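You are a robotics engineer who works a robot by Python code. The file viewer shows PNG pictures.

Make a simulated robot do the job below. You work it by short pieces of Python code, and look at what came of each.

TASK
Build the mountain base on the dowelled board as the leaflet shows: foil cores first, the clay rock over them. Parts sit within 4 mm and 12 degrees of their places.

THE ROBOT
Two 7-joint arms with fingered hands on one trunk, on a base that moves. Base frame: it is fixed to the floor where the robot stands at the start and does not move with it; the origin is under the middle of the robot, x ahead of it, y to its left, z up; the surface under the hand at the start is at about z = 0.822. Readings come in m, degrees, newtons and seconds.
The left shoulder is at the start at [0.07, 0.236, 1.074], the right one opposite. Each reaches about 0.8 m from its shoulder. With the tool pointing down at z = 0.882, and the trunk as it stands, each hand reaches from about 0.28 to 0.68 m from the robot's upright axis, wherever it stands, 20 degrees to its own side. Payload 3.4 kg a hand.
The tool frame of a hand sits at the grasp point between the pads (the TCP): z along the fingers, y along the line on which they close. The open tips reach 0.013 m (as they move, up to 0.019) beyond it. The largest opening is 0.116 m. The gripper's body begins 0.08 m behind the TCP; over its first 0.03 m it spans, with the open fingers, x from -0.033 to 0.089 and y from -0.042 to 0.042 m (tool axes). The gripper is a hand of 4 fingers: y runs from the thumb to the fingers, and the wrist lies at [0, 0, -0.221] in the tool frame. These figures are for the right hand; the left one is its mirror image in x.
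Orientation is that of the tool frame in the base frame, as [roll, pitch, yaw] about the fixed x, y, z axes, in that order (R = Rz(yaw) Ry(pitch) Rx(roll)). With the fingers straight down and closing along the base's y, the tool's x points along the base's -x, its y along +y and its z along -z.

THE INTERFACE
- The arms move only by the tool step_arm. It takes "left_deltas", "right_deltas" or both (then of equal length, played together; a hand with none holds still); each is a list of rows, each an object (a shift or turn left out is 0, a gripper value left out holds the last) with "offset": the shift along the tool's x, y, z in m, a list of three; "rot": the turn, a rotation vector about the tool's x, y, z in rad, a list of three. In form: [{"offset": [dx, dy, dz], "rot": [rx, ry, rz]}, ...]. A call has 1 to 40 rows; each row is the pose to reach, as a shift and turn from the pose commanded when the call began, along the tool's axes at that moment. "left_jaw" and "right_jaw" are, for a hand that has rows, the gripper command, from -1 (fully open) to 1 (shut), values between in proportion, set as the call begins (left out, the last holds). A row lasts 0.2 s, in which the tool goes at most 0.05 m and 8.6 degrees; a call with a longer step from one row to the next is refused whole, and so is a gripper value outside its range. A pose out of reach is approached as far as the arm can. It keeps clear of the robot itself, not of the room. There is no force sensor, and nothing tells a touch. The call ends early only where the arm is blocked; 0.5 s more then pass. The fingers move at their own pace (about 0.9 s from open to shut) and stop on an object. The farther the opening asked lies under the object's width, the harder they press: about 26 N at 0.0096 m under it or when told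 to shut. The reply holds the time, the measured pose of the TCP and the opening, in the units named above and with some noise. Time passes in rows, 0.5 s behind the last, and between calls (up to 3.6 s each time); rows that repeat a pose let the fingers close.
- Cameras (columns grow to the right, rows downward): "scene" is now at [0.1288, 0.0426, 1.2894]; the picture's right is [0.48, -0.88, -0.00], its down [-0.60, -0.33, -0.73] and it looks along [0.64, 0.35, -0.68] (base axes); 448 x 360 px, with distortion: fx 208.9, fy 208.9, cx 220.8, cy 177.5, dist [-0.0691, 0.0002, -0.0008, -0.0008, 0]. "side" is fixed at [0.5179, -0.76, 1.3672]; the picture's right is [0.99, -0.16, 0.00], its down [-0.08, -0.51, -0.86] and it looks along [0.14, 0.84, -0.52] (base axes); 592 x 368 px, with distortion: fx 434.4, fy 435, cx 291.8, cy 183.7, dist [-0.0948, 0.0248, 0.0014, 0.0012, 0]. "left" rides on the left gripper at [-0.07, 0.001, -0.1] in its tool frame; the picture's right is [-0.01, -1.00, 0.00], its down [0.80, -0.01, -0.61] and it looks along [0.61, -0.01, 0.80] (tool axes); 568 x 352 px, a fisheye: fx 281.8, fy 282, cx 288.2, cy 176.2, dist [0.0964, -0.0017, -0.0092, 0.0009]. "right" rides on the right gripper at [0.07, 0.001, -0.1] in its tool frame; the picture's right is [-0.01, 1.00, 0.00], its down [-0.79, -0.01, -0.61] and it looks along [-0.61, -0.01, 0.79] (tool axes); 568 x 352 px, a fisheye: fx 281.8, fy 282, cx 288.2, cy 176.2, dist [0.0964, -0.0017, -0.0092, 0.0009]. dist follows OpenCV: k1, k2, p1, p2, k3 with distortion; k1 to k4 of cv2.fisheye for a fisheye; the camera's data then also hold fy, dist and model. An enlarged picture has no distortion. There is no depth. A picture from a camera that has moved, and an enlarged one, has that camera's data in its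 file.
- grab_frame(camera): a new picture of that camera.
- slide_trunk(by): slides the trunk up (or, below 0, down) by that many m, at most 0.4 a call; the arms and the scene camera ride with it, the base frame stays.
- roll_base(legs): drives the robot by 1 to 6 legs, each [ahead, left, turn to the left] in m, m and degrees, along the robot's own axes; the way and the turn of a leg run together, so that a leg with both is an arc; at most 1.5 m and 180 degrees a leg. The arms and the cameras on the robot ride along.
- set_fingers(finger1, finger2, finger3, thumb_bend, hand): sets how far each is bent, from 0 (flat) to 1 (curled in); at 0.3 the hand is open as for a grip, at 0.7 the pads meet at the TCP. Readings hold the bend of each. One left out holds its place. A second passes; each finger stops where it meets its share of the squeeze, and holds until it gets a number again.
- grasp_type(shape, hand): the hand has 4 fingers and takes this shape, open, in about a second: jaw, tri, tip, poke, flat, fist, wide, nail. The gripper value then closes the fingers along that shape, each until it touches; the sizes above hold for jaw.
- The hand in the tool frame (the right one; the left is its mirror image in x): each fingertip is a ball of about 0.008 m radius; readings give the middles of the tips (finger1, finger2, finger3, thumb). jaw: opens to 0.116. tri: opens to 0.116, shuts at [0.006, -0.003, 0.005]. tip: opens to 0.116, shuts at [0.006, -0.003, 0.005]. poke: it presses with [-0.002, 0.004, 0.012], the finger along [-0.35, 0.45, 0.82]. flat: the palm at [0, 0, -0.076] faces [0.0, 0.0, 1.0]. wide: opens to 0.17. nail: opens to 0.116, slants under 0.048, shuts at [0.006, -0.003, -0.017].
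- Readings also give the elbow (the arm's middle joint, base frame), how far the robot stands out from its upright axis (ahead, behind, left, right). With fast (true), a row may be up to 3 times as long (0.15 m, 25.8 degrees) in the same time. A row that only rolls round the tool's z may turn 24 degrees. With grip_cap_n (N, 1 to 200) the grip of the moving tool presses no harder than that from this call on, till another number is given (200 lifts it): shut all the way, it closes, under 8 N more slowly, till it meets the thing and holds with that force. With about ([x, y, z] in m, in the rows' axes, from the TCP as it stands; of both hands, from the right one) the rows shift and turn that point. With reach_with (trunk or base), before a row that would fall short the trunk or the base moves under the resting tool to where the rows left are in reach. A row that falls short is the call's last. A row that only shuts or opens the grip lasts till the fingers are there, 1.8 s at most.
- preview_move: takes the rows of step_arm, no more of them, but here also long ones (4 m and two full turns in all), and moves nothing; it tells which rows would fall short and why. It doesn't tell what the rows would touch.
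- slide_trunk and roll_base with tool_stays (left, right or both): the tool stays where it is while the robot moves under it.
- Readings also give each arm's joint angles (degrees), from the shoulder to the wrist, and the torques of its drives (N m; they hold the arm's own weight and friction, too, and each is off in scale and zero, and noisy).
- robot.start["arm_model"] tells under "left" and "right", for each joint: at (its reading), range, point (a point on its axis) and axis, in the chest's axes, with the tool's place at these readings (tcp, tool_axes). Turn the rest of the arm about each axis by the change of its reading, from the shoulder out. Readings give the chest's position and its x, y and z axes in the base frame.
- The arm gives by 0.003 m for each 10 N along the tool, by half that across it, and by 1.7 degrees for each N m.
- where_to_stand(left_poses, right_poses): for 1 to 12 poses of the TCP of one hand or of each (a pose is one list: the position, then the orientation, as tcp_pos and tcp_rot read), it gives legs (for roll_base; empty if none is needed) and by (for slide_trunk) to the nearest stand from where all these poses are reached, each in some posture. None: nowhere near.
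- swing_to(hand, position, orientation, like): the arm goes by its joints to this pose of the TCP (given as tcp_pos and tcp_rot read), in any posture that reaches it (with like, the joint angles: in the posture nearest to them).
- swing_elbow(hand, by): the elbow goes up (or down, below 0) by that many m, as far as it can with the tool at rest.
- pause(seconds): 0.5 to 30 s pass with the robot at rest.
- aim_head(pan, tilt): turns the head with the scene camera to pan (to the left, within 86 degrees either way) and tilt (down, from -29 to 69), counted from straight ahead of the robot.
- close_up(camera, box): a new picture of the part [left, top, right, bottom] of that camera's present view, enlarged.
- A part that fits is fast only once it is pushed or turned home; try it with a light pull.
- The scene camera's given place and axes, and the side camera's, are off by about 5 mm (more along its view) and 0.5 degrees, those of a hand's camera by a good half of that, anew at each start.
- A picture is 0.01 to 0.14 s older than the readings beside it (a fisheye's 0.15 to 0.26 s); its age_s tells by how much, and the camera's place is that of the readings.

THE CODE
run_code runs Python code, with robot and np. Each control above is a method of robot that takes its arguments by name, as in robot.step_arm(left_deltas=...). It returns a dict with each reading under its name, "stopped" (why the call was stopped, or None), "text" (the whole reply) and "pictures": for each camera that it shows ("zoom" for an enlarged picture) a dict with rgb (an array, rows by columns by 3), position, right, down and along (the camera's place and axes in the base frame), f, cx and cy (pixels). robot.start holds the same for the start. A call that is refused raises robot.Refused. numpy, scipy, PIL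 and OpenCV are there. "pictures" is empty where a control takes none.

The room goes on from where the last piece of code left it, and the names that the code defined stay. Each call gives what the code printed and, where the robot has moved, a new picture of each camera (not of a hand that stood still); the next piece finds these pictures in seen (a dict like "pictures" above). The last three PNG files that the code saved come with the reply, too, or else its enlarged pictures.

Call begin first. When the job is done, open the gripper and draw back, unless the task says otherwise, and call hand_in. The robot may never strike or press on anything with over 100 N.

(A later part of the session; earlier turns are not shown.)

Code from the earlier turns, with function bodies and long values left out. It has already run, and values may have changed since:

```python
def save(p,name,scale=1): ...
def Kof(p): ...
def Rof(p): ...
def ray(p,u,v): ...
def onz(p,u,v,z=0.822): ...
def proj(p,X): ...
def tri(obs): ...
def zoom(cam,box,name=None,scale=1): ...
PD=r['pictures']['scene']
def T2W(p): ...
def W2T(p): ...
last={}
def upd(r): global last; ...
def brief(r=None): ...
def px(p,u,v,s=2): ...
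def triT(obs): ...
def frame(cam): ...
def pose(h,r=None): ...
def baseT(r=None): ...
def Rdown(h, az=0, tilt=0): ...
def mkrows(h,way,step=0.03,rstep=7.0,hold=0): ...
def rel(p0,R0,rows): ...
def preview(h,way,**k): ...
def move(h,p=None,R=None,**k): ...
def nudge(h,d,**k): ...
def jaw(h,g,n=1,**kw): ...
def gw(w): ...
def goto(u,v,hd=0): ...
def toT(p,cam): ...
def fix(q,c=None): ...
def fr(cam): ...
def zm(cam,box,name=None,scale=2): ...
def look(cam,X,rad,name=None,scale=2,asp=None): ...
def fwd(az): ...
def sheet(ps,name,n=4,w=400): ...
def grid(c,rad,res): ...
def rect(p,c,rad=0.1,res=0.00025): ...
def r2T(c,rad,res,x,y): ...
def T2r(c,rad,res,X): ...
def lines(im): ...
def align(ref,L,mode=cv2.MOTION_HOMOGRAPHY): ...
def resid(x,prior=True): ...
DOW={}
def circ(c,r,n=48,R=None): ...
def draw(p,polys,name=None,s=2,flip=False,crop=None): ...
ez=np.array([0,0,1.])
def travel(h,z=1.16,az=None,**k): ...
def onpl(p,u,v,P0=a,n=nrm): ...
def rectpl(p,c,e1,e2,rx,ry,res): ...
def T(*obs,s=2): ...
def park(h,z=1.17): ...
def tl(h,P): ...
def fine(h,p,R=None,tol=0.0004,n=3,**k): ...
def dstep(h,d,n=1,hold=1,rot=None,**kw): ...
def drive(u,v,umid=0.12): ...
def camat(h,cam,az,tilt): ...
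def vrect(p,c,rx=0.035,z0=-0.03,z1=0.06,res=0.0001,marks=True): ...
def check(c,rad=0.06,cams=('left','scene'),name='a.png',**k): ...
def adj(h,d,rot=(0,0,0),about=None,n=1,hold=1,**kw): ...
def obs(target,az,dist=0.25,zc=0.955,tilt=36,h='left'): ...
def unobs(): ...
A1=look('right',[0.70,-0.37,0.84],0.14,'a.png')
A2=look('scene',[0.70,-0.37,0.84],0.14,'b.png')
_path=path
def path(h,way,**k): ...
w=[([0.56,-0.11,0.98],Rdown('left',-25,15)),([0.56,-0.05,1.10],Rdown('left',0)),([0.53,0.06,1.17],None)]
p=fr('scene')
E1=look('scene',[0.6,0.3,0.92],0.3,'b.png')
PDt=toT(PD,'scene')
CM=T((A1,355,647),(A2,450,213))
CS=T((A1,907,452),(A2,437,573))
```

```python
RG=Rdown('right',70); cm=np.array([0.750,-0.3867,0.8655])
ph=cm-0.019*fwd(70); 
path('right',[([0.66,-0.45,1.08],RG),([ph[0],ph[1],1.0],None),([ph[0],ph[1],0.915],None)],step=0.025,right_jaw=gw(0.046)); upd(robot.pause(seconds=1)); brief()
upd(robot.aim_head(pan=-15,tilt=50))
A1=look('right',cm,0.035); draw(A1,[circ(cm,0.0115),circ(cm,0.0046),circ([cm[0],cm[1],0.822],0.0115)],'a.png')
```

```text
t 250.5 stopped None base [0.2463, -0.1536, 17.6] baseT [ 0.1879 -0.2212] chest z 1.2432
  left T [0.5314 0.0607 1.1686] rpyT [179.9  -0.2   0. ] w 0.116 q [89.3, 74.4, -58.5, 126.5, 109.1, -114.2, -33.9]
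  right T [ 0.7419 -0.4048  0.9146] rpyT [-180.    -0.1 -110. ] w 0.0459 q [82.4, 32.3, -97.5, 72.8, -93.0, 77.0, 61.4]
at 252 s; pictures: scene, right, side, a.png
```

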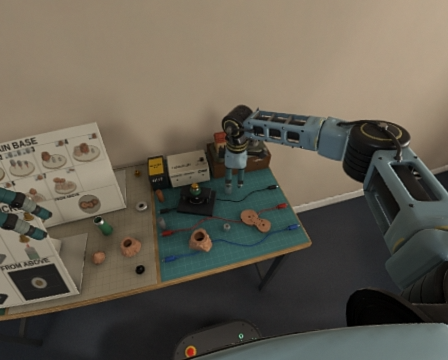

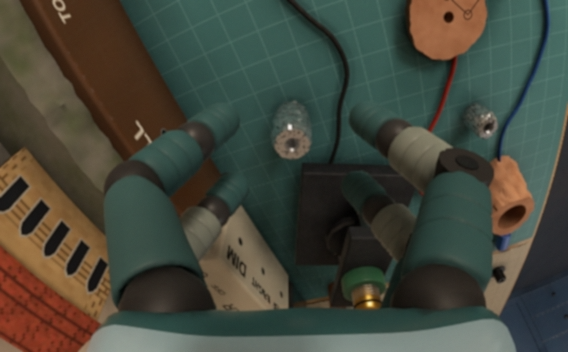

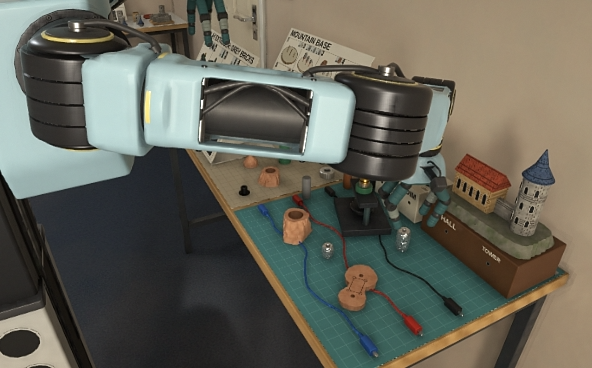

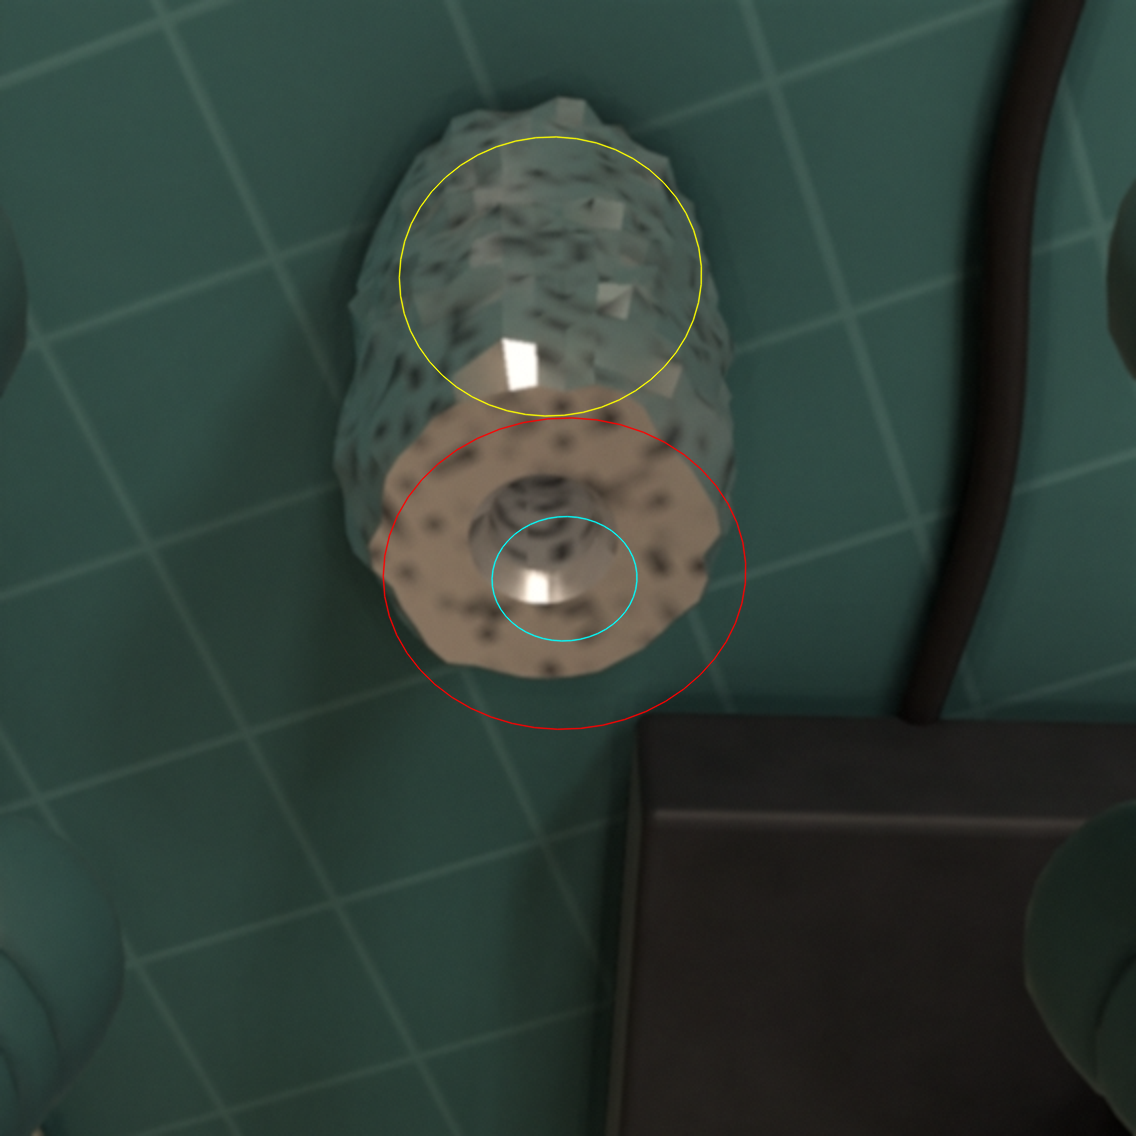

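```python
X,e=T((A1,543,539),(A2,450,213)); print(X,e)
for z in(0.862,0.864,0.866): print(onz(*px(A1,543,539),z))
cm=onz(*px(A1,543,539),0.8645)
pg=cm-0.019*fwd(70); pg[2]=0.859
move('right',pg,None,step=0.008,hold=1); brief()
A3=look('right',cm-ez*0.01,0.04); A4=look('scene',cm,0.05)
tips=[tl('right',[[-0.019,0.031,0.005],[-0.019,-0.031,0.005]])]
draw(A3,tips+[circ(cm,0.0046)],'a.png'); draw(A4,tips+[circ(cm,0.0046)],'b.png')
```

```text
[ 0.7515 -0.3869  0.8606] [0.4 0.4]
[ 0.7509 -0.388   0.862 ]
[ 0.7505 -0.3891  0.864 ]
[ 0.7501 -0.3902  0.866 ]
t 253.9 stopped None base [0.2463, -0.1536, 17.6] baseT [ 0.1879 -0.2212] chest z 1.2432
  left T [0.5314 0.0607 1.1686] rpyT [179.9  -0.2   0. ] w 0.116 q [89.3, 74.4, -58.5, 126.5, 109.1, -114.2, -33.9]
  right T [ 0.7456 -0.4069  0.859 ] rpyT [-180.    -0.2 -110. ] w 0.0459 q [76.8, 29.1, -98.8, 66.0, -94.8, 71.4, 58.7]
at 254 s; pictures: scene, right, side, a.png, b.png
```

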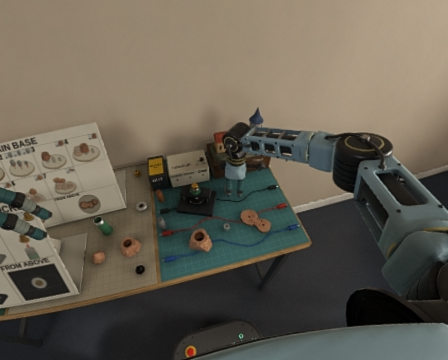

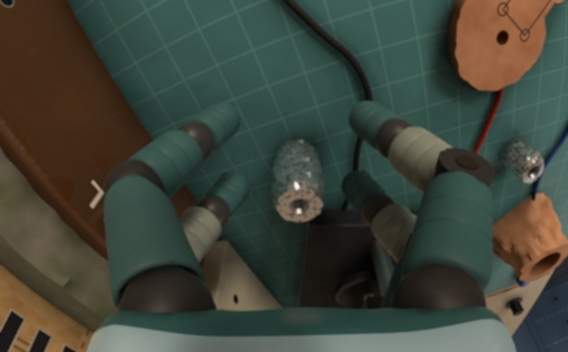

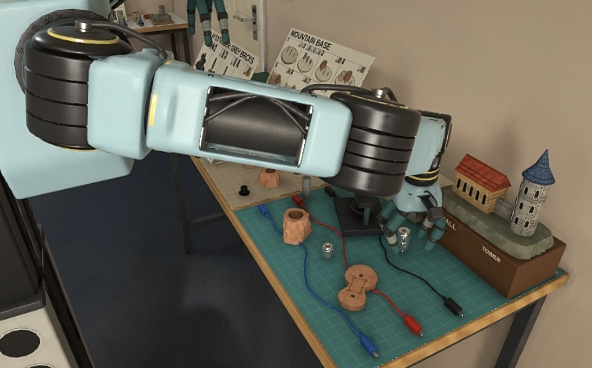

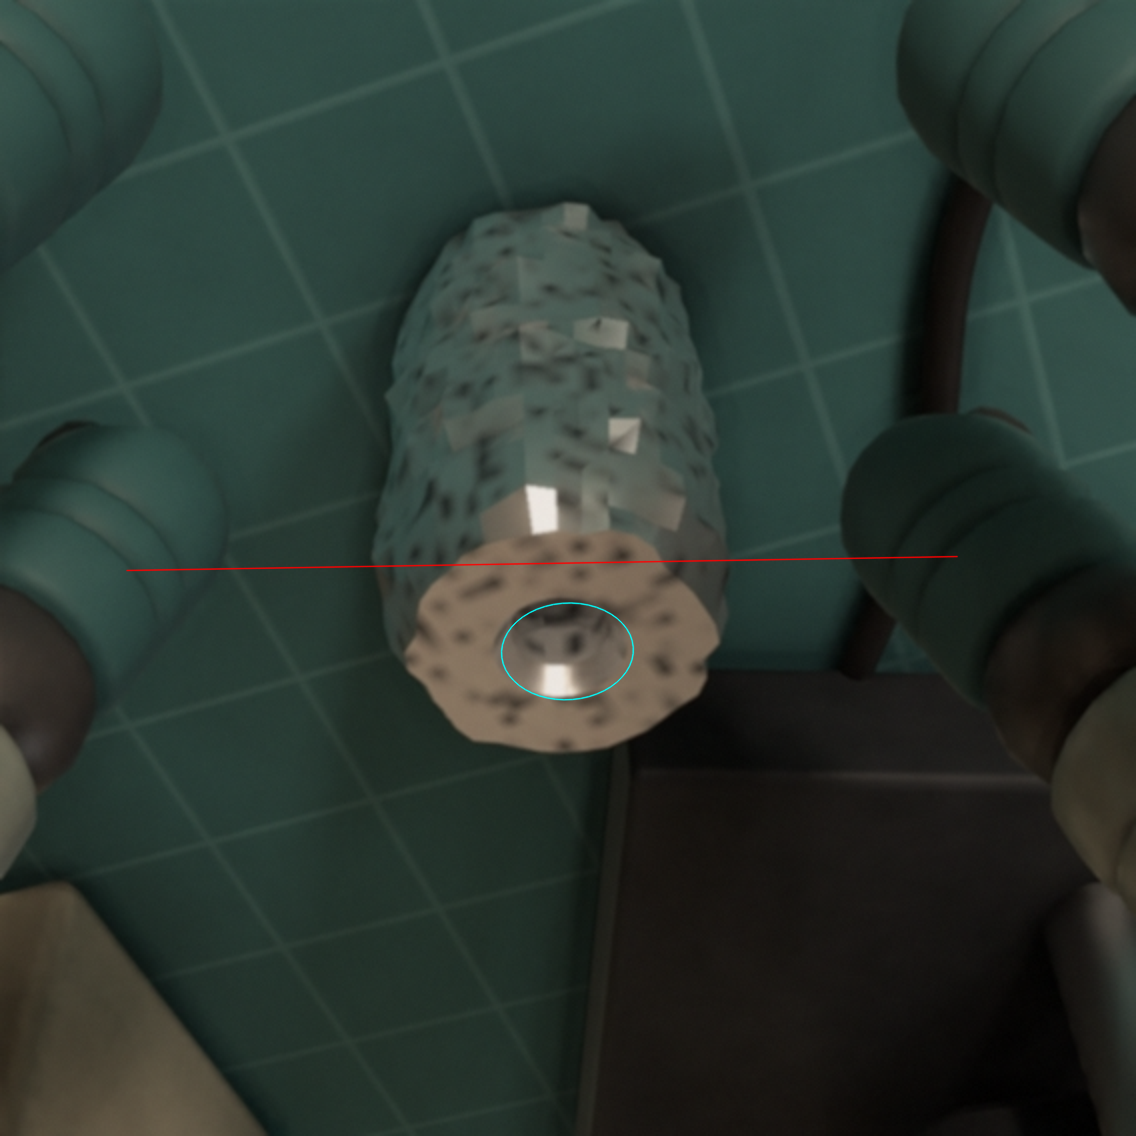

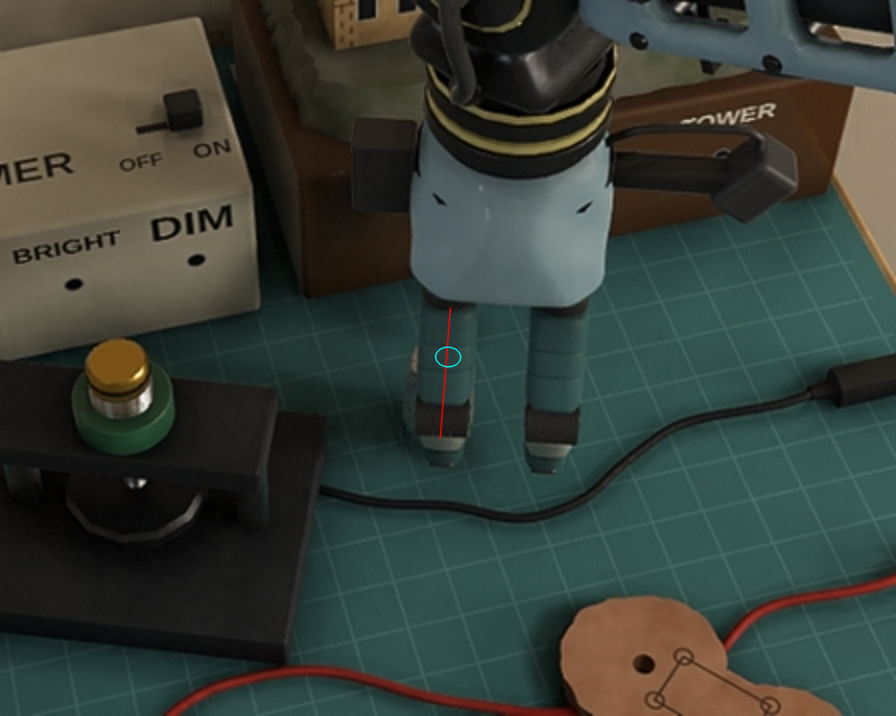

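```python
print(dstep('right',fwd(70)*0.001+np.array([-0.94,0.34,0])*0.0012+ez*0.001,grip_cap_n=14))
r=upd(robot.set_fingers(finger2=0.75,finger3=0.75,hand='right')); print(r['right_width'],r['right_bend'],r['right_fingertips'])
r=upd(robot.pause(seconds=1)); print(r['right_width'],r['right_bend'],r['right_fingertips'])
A3=look('right',cm-ez*0.01,0.04,'a.png')
```

```text
[-0.0021 -0.0005  0.0015]
0.0471 [0.54, 0.62, 0.62, 0.54] [[0.0187, 0.0311, 0.0054], [-0.0188, 0.0201, 0.004], [-0.019, -0.0202, 0.0031], [0.0193, -0.0305, 0.0047]]
0.0471 [0.54, 0.62, 0.62, 0.54] [[0.0187, 0.0311, 0.0054], [-0.0188, 0.0201, 0.004], [-0.019, -0.0202, 0.0031], [0.0193, -0.0305, 0.0047]]
at 257 s; pictures: scene, side, a.png
```

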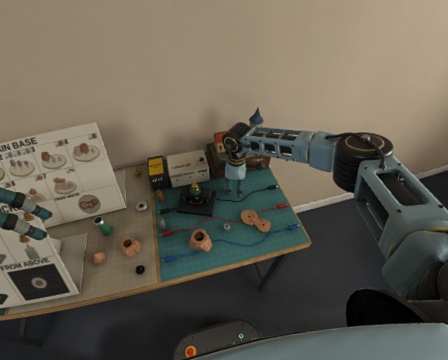

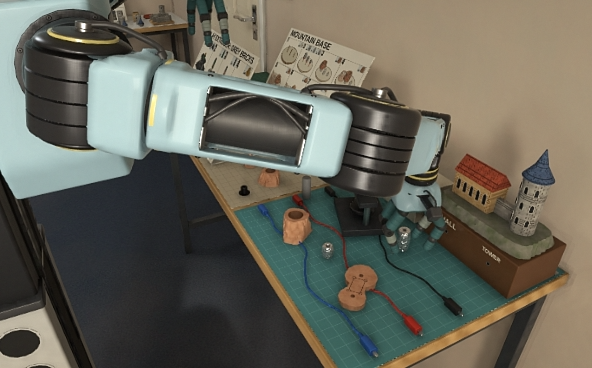

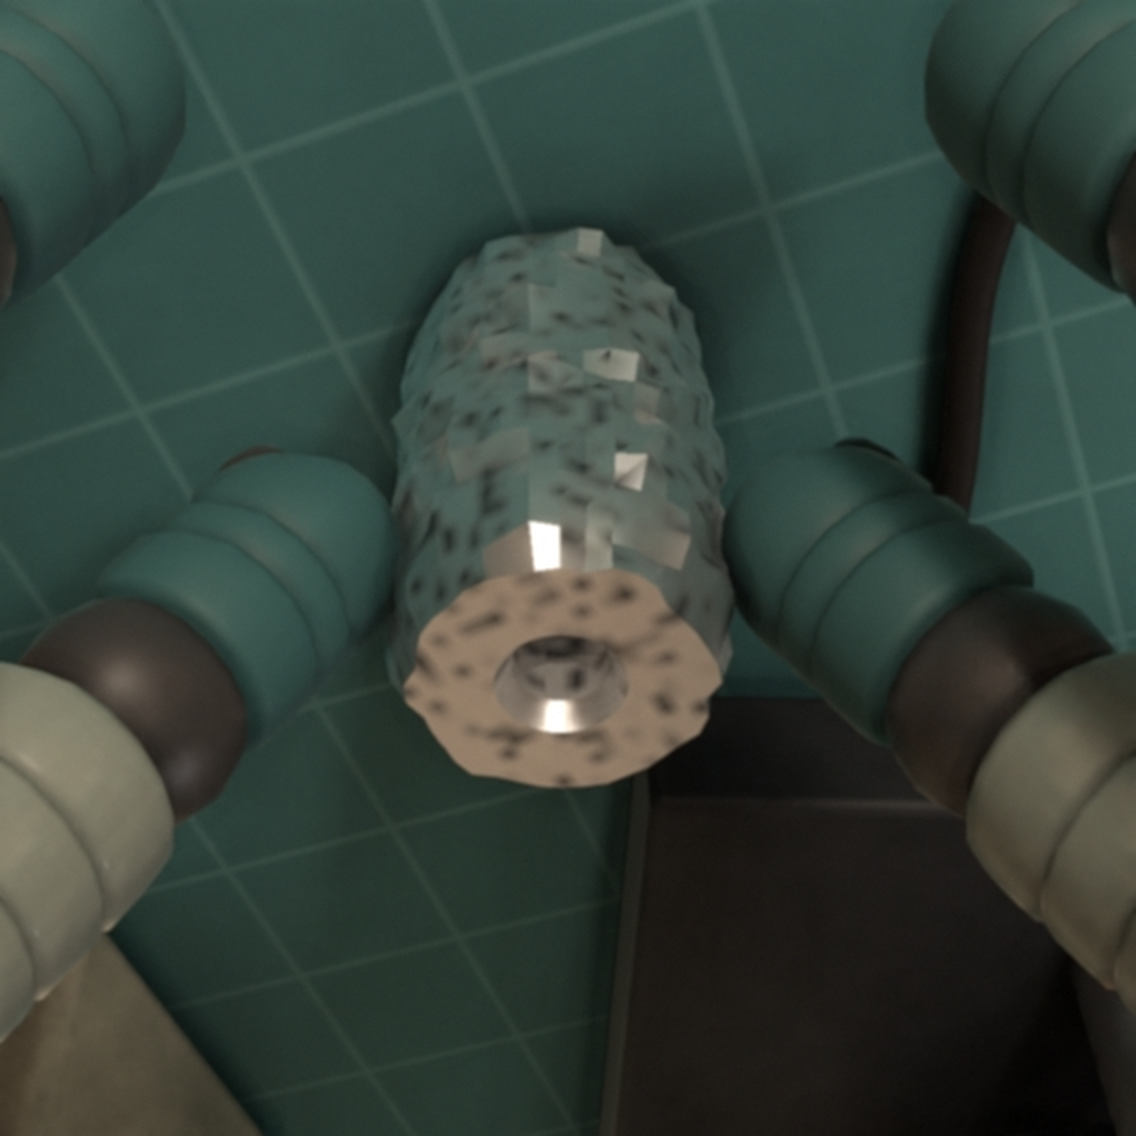

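```python
def inhand(h,name=None,box=None,scale=2):
    return zm(h,box or [205,95,385,245],name,scale)
H1=inhand('right')
print(dstep('right',[0,0,0.03],n=5)); H2=inhand('right'); print(last['right_fingertips'])
save(np.hstack([H1['rgb'],H2['rgb']]),'a.png',1.3)
```

```text
[0.0011 0.0009 0.0292]
[[0.0187, 0.0311, 0.0054], [-0.0188, 0.0201, 0.004], [-0.019, -0.0202, 0.0031], [0.0193, -0.0305, 0.0047]]
at 258 s; pictures: scene, right, side, a.png
```

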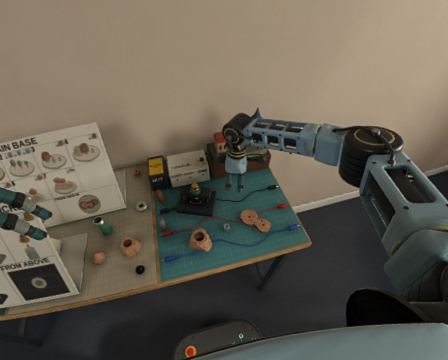

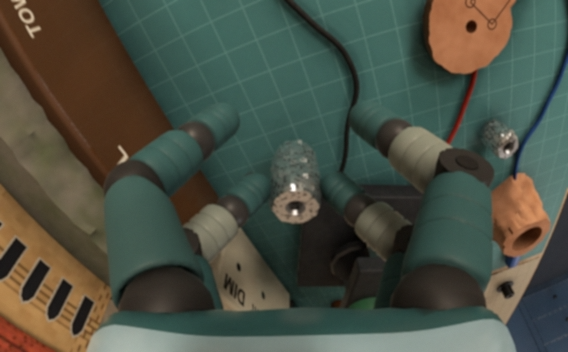

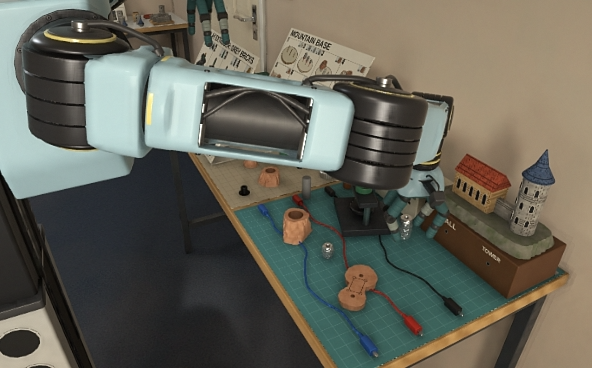

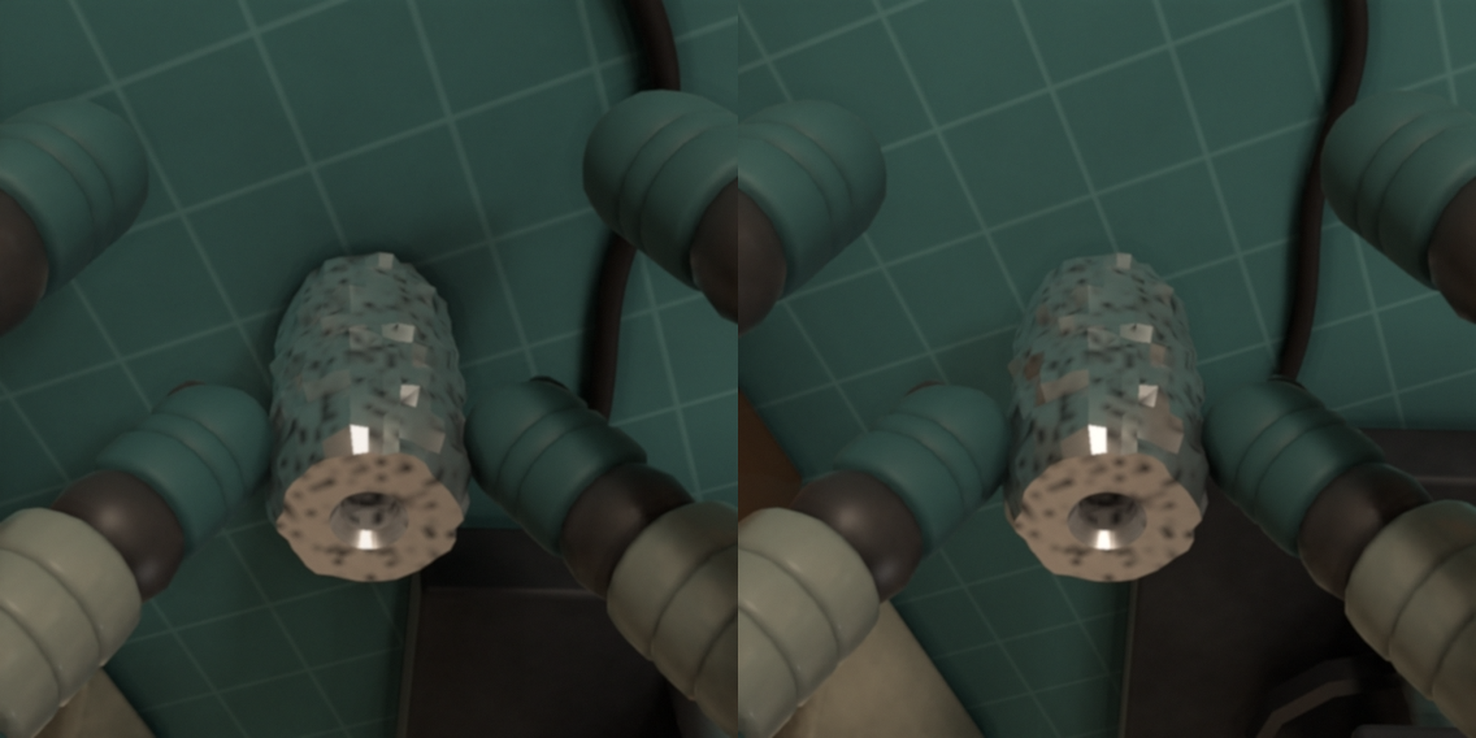

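```python
_drive=drive
def drive(u,v,**k):
    assert pose('left')[0][2]>1.14 and pose('right')[0][2]>1.14,'hands low'
    _drive(u,v,**k)
p,R=pose('right')
path('right',[([p[0],p[1],0.98],None),([0.66,-0.44,1.10],None),([0.56,-0.46,1.17],Rdown('right',42))],step=0.025)
drive(0.11,0.74)
upd(robot.aim_head(pan=0,tilt=50))
H3=inhand('right'); save(np.hstack([H1['rgb'],H3['rgb']]),'a.png',1.3)
tipM=DOW['M']+ez*0.055
w=[([0.50,0.98,1.06],Rdown('left',-40)),obs(tipM,-48,0.29,0.97,32)]
print(preview('left',w))
```

```text
t 269.1 stopped None base [-0.1244, 0.7345, 17.4] baseT [0.1048 0.7376] chest z 1.249
  left T [0.449  1.0145 1.1682] rpyT [179.9  -0.1   0. ] w 0.116 q [85.8, 74.3, -55.9, 126.9, 108.1, -114.2, -33.9]
  right T [0.4773 0.4951 1.1704] rpyT [-180.     0.  -138.1] w 0.0473 q [107.1, 65.4, -80.7, 121.4, -70.4, 107.1, 107.5]
every row is in reach
left fingertips at the last pose, as now bent (base frame): [[0.161, 0.901, 0.909], [0.189, 0.884, 0.929], [0.256, 0.998, 0.929], [0.228, 1.015, 0.909]]
at 270 s; pictures: scene, right, left, side, a.png
```

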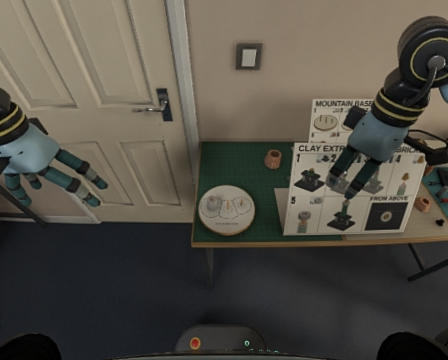

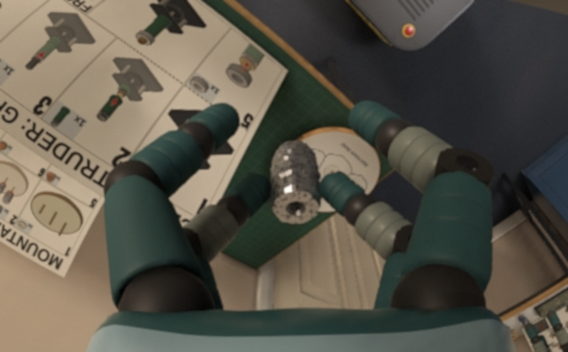

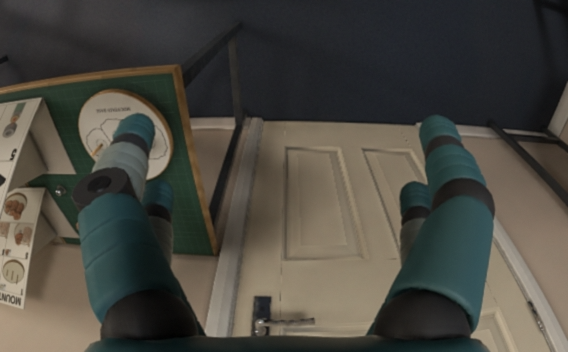

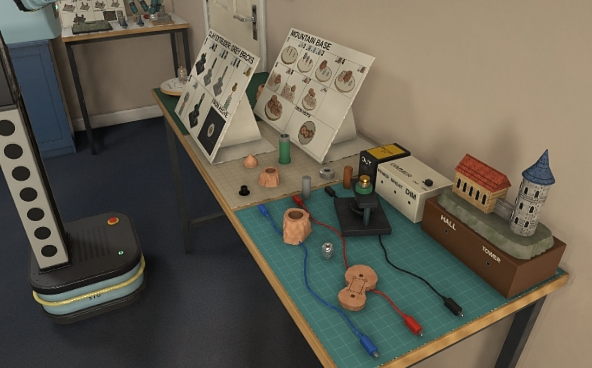

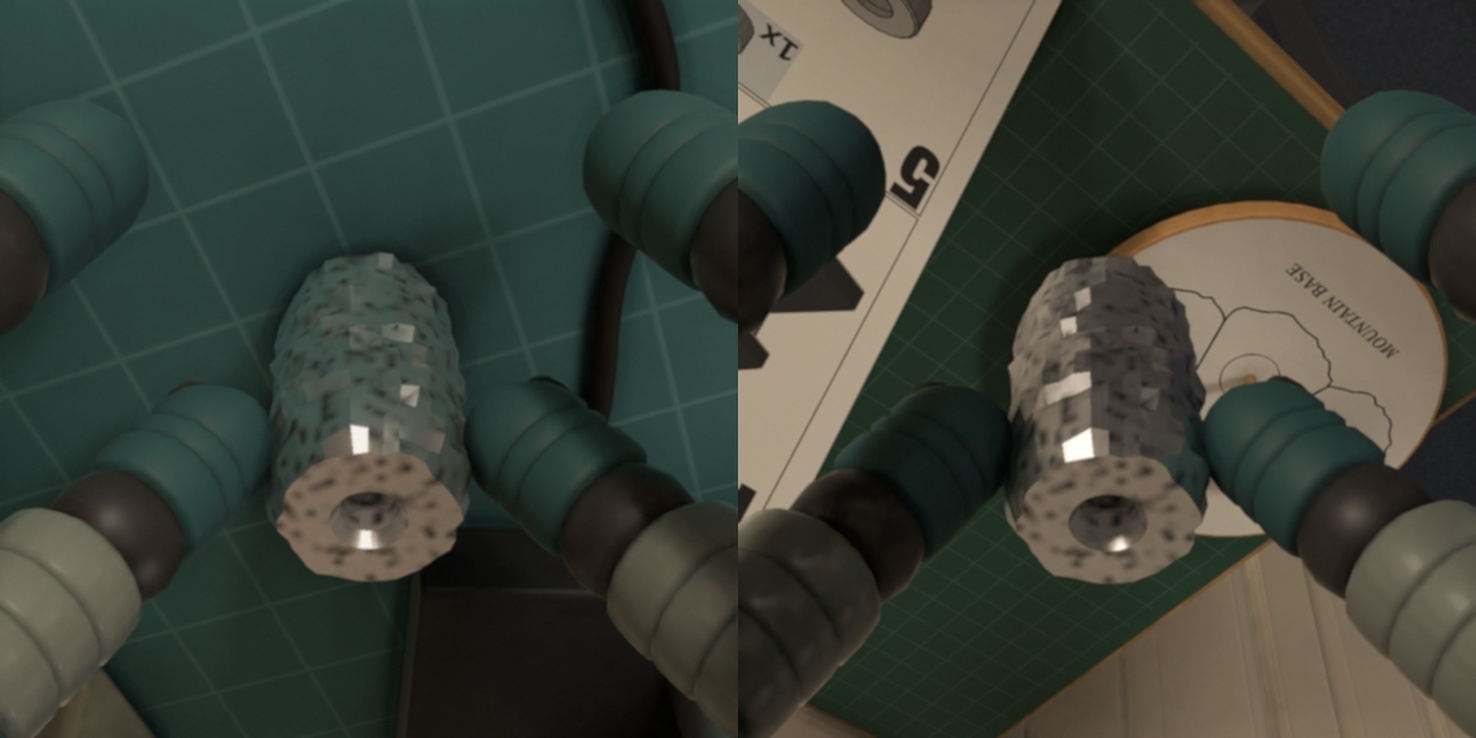

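```python
path('left',w)
RG=Rdown('right',42); ph=DOW['M']-0.019*fwd(42)
path('right',[([0.54,0.66,1.14],RG),([ph[0],ph[1],1.03],None),([ph[0],ph[1],0.955],None)],step=0.025); upd(robot.pause(seconds=1)); brief()
ps=check(tipM,cams=('left','right'),z0=-0.06,z1=0.06,rx=0.03)
```

```text
t 279.4 stopped None base [-0.1244, 0.7345, 17.4] baseT [0.1048 0.7376] chest z 1.2448
  left T [0.4851 0.8429 0.9237] rpyT [179.8 -32.  -48.1] w 0.116 q [50.3, 65.0, -79.9, 136.3, 45.1, -54.9, -61.4]
  right T [0.591  0.6964 0.9535] rpyT [-179.8   -0.2 -138. ] w 0.0473 q [86.8, 19.5, -97.7, 85.2, -92.4, 81.1, 114.2]
left right dir [-0.7466 -0.6653  0.    ] elev 10.8
right right dir [ 0.6899 -0.7239  0.    ] elev 59.0
at 279 s; pictures: scene, right, left, side, a.png
```

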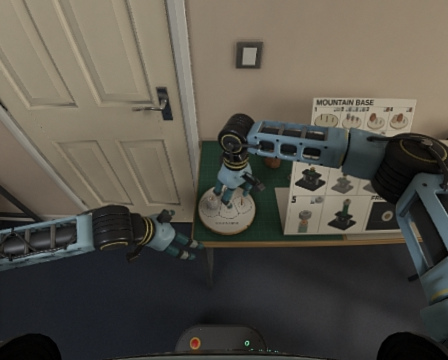

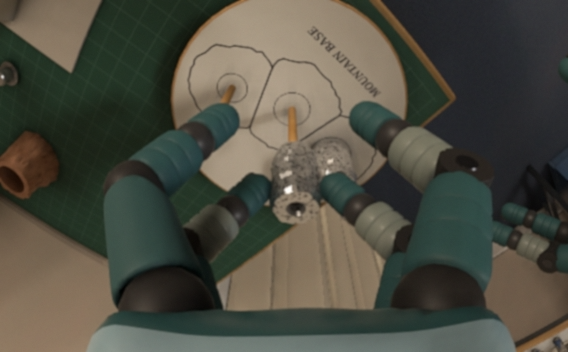

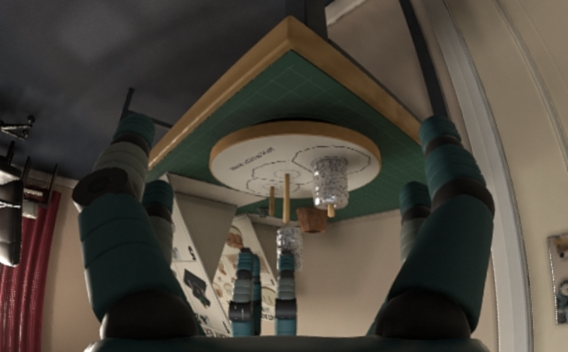

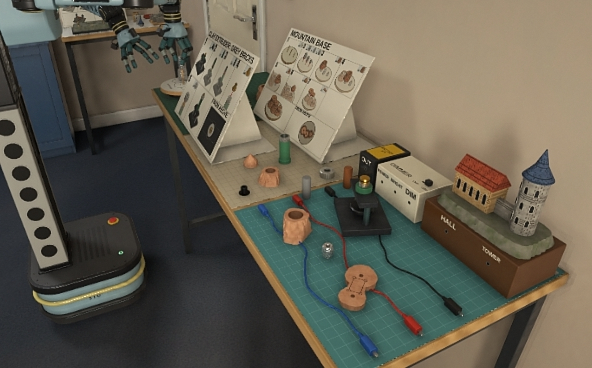

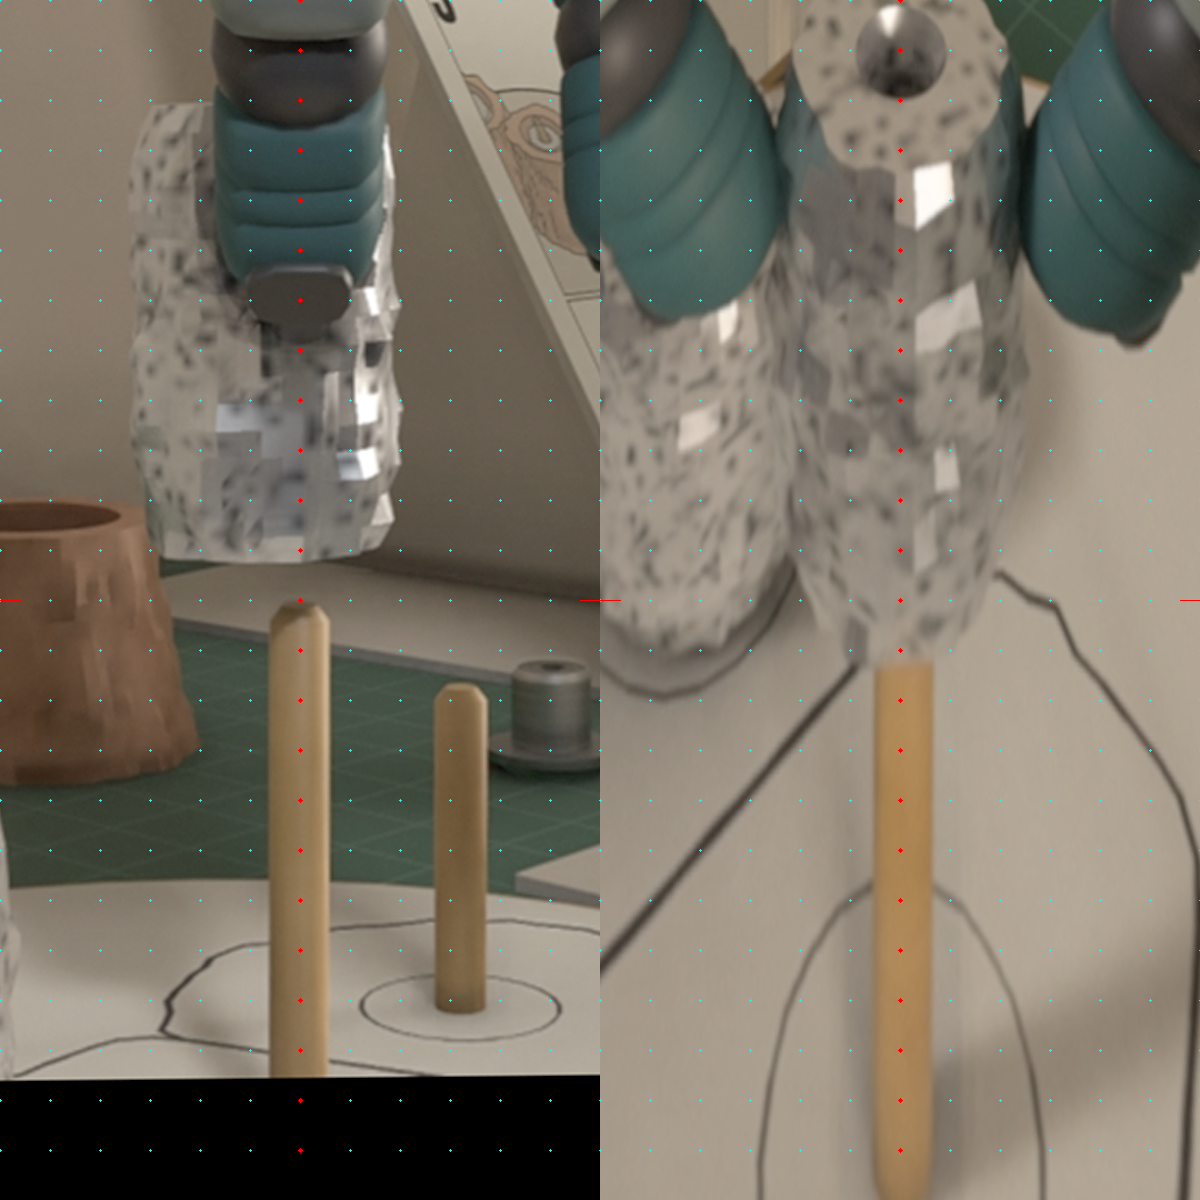

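```python
print(dstep('right',np.array([-0.7466,-0.6653,0])*0.0032+np.array([0.69,-0.724,0])*0.0003-ez*0.003))
ps=check(tipM,cams=('left','right'),z0=-0.03,z1=0.06,rx=0.03)
```

```text
[-0.0033 -0.0008 -0.002 ]
left right dir [-0.7462 -0.6658  0.    ] elev 10.8
right right dir [ 0.6865 -0.7271  0.    ] elev 57.6
at 280 s; pictures: scene, right, side, a.png
```

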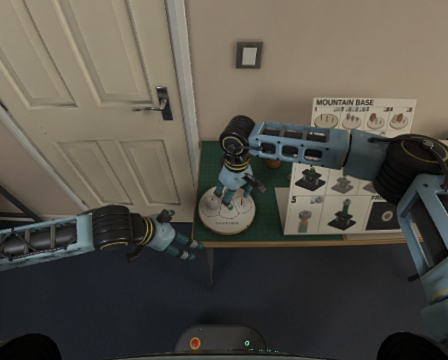

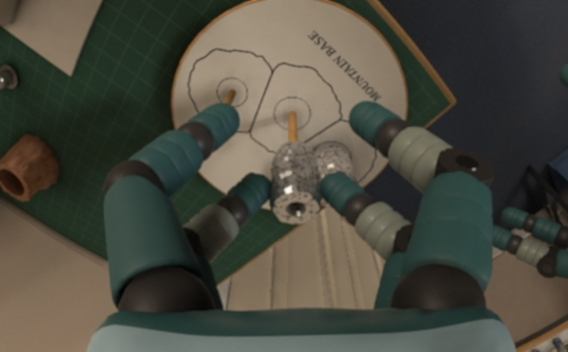

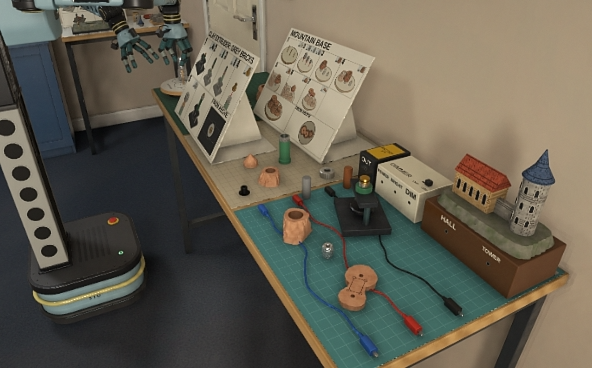

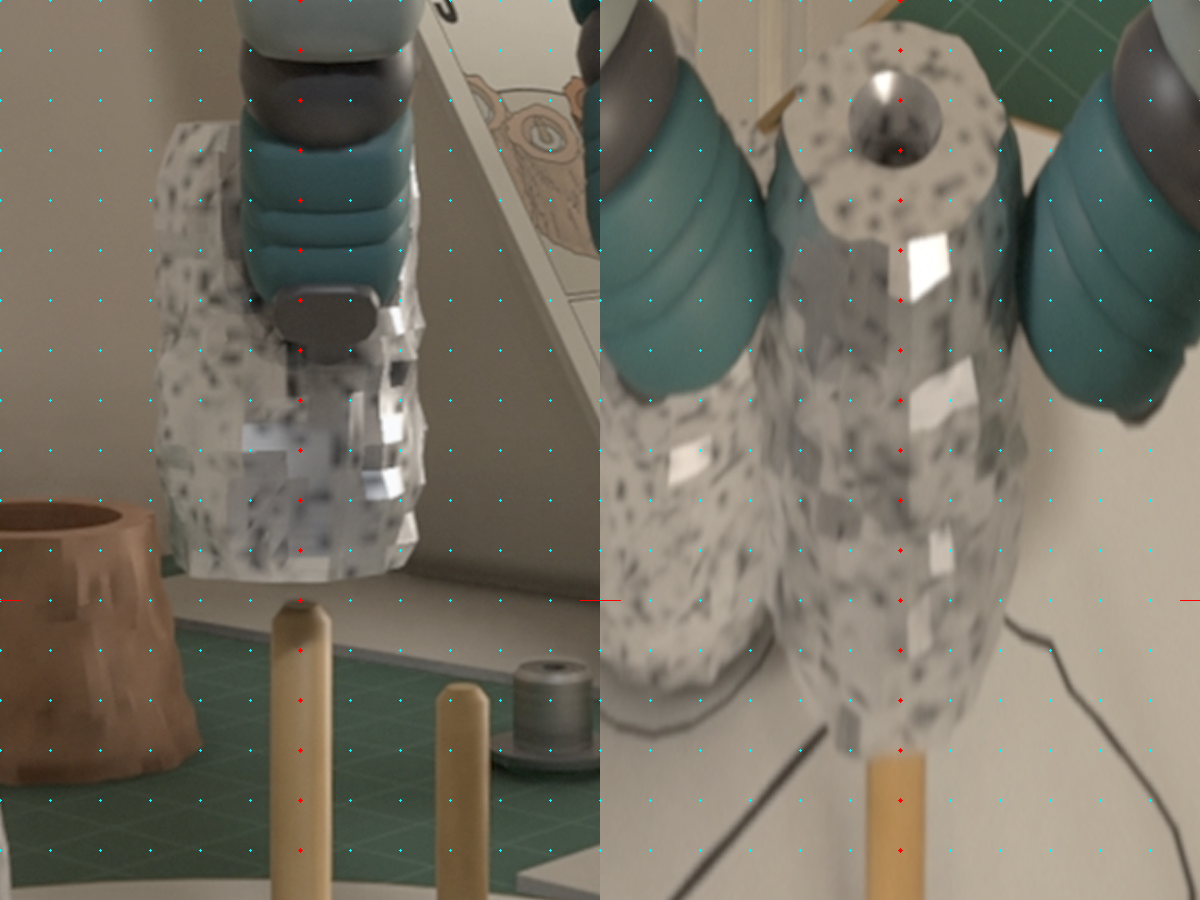

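```python
print(dstep('right',np.array([-0.7466,-0.6653,0])*0.0009))
print(dstep('right',[0,0,-0.014],n=8))
ps=check(tipM-ez*0.01,cams=('left','right'),z0=-0.03,z1=0.06,rx=0.03); print(last['right_fingertips'])
```

```text
[-0.0006 -0.0003 -0.0004]
[ 0.0015 -0.0005 -0.0127]
left right dir [-0.7466 -0.6653  0.    ] elev 12.7
right right dir [ 0.6792 -0.7339  0.    ] elev 56.8
[[0.0187, 0.0311, 0.0054], [-0.0188, 0.0201, 0.004], [-0.0189, -0.0184, 0.0043], [0.0193, -0.0305, 0.0047]]
at 283 s; pictures: scene, right, side, a.png
```

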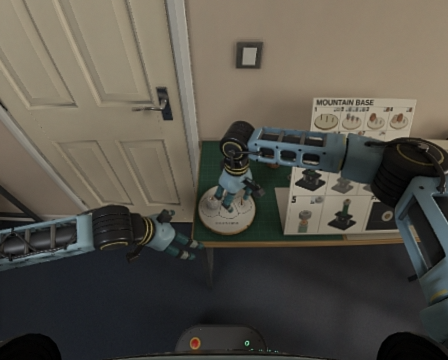

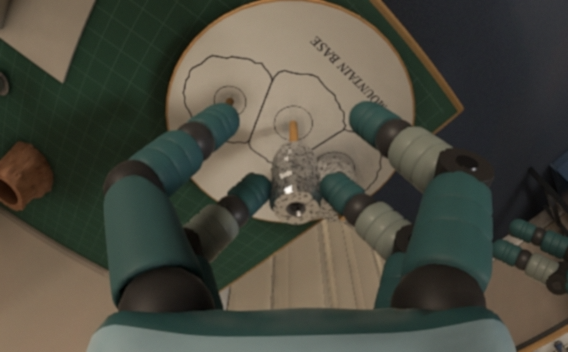

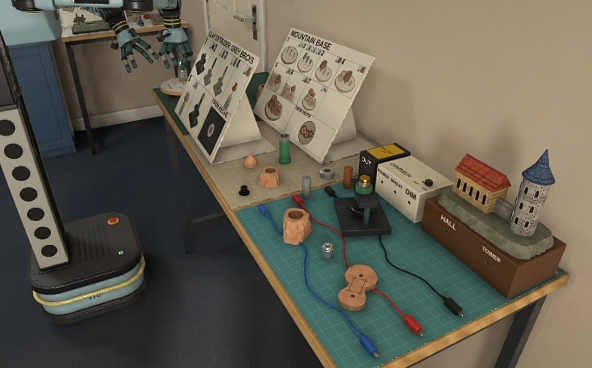

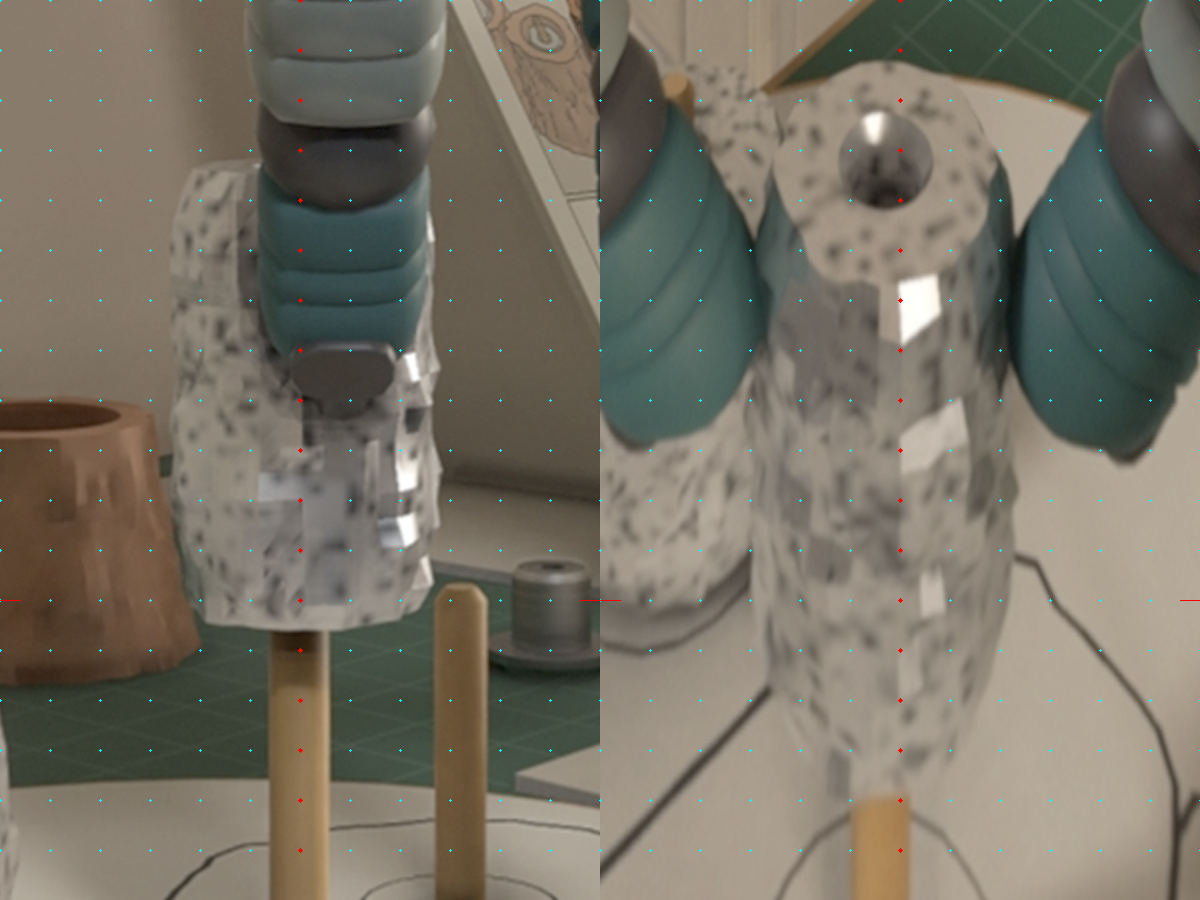

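```python
print(dstep('right',np.array([0.7466,0.6653,0])*0.0005-ez*0.006,n=3,hold=0))
print(dstep('right',[0,0,-0.036],n=12))
ps=check(DOW['M'],cams=('left','right'),z0=-0.02,z1=0.07,rx=0.03); print(last['right_fingertips'])
```

```text
[ 0.0001 -0.001  -0.0063]
[-0.0004  0.0011 -0.0359]
left right dir [-0.7462 -0.6657  0.    ] elev 20.7
right right dir [ 0.6851 -0.7285  0.    ] elev 57.2
[[0.0187, 0.0311, 0.0054], [-0.0188, 0.0201, 0.004], [-0.0189, -0.0184, 0.0043], [0.0193, -0.0305, 0.0047]]
at 287 s; pictures: scene, right, side, a.png
```

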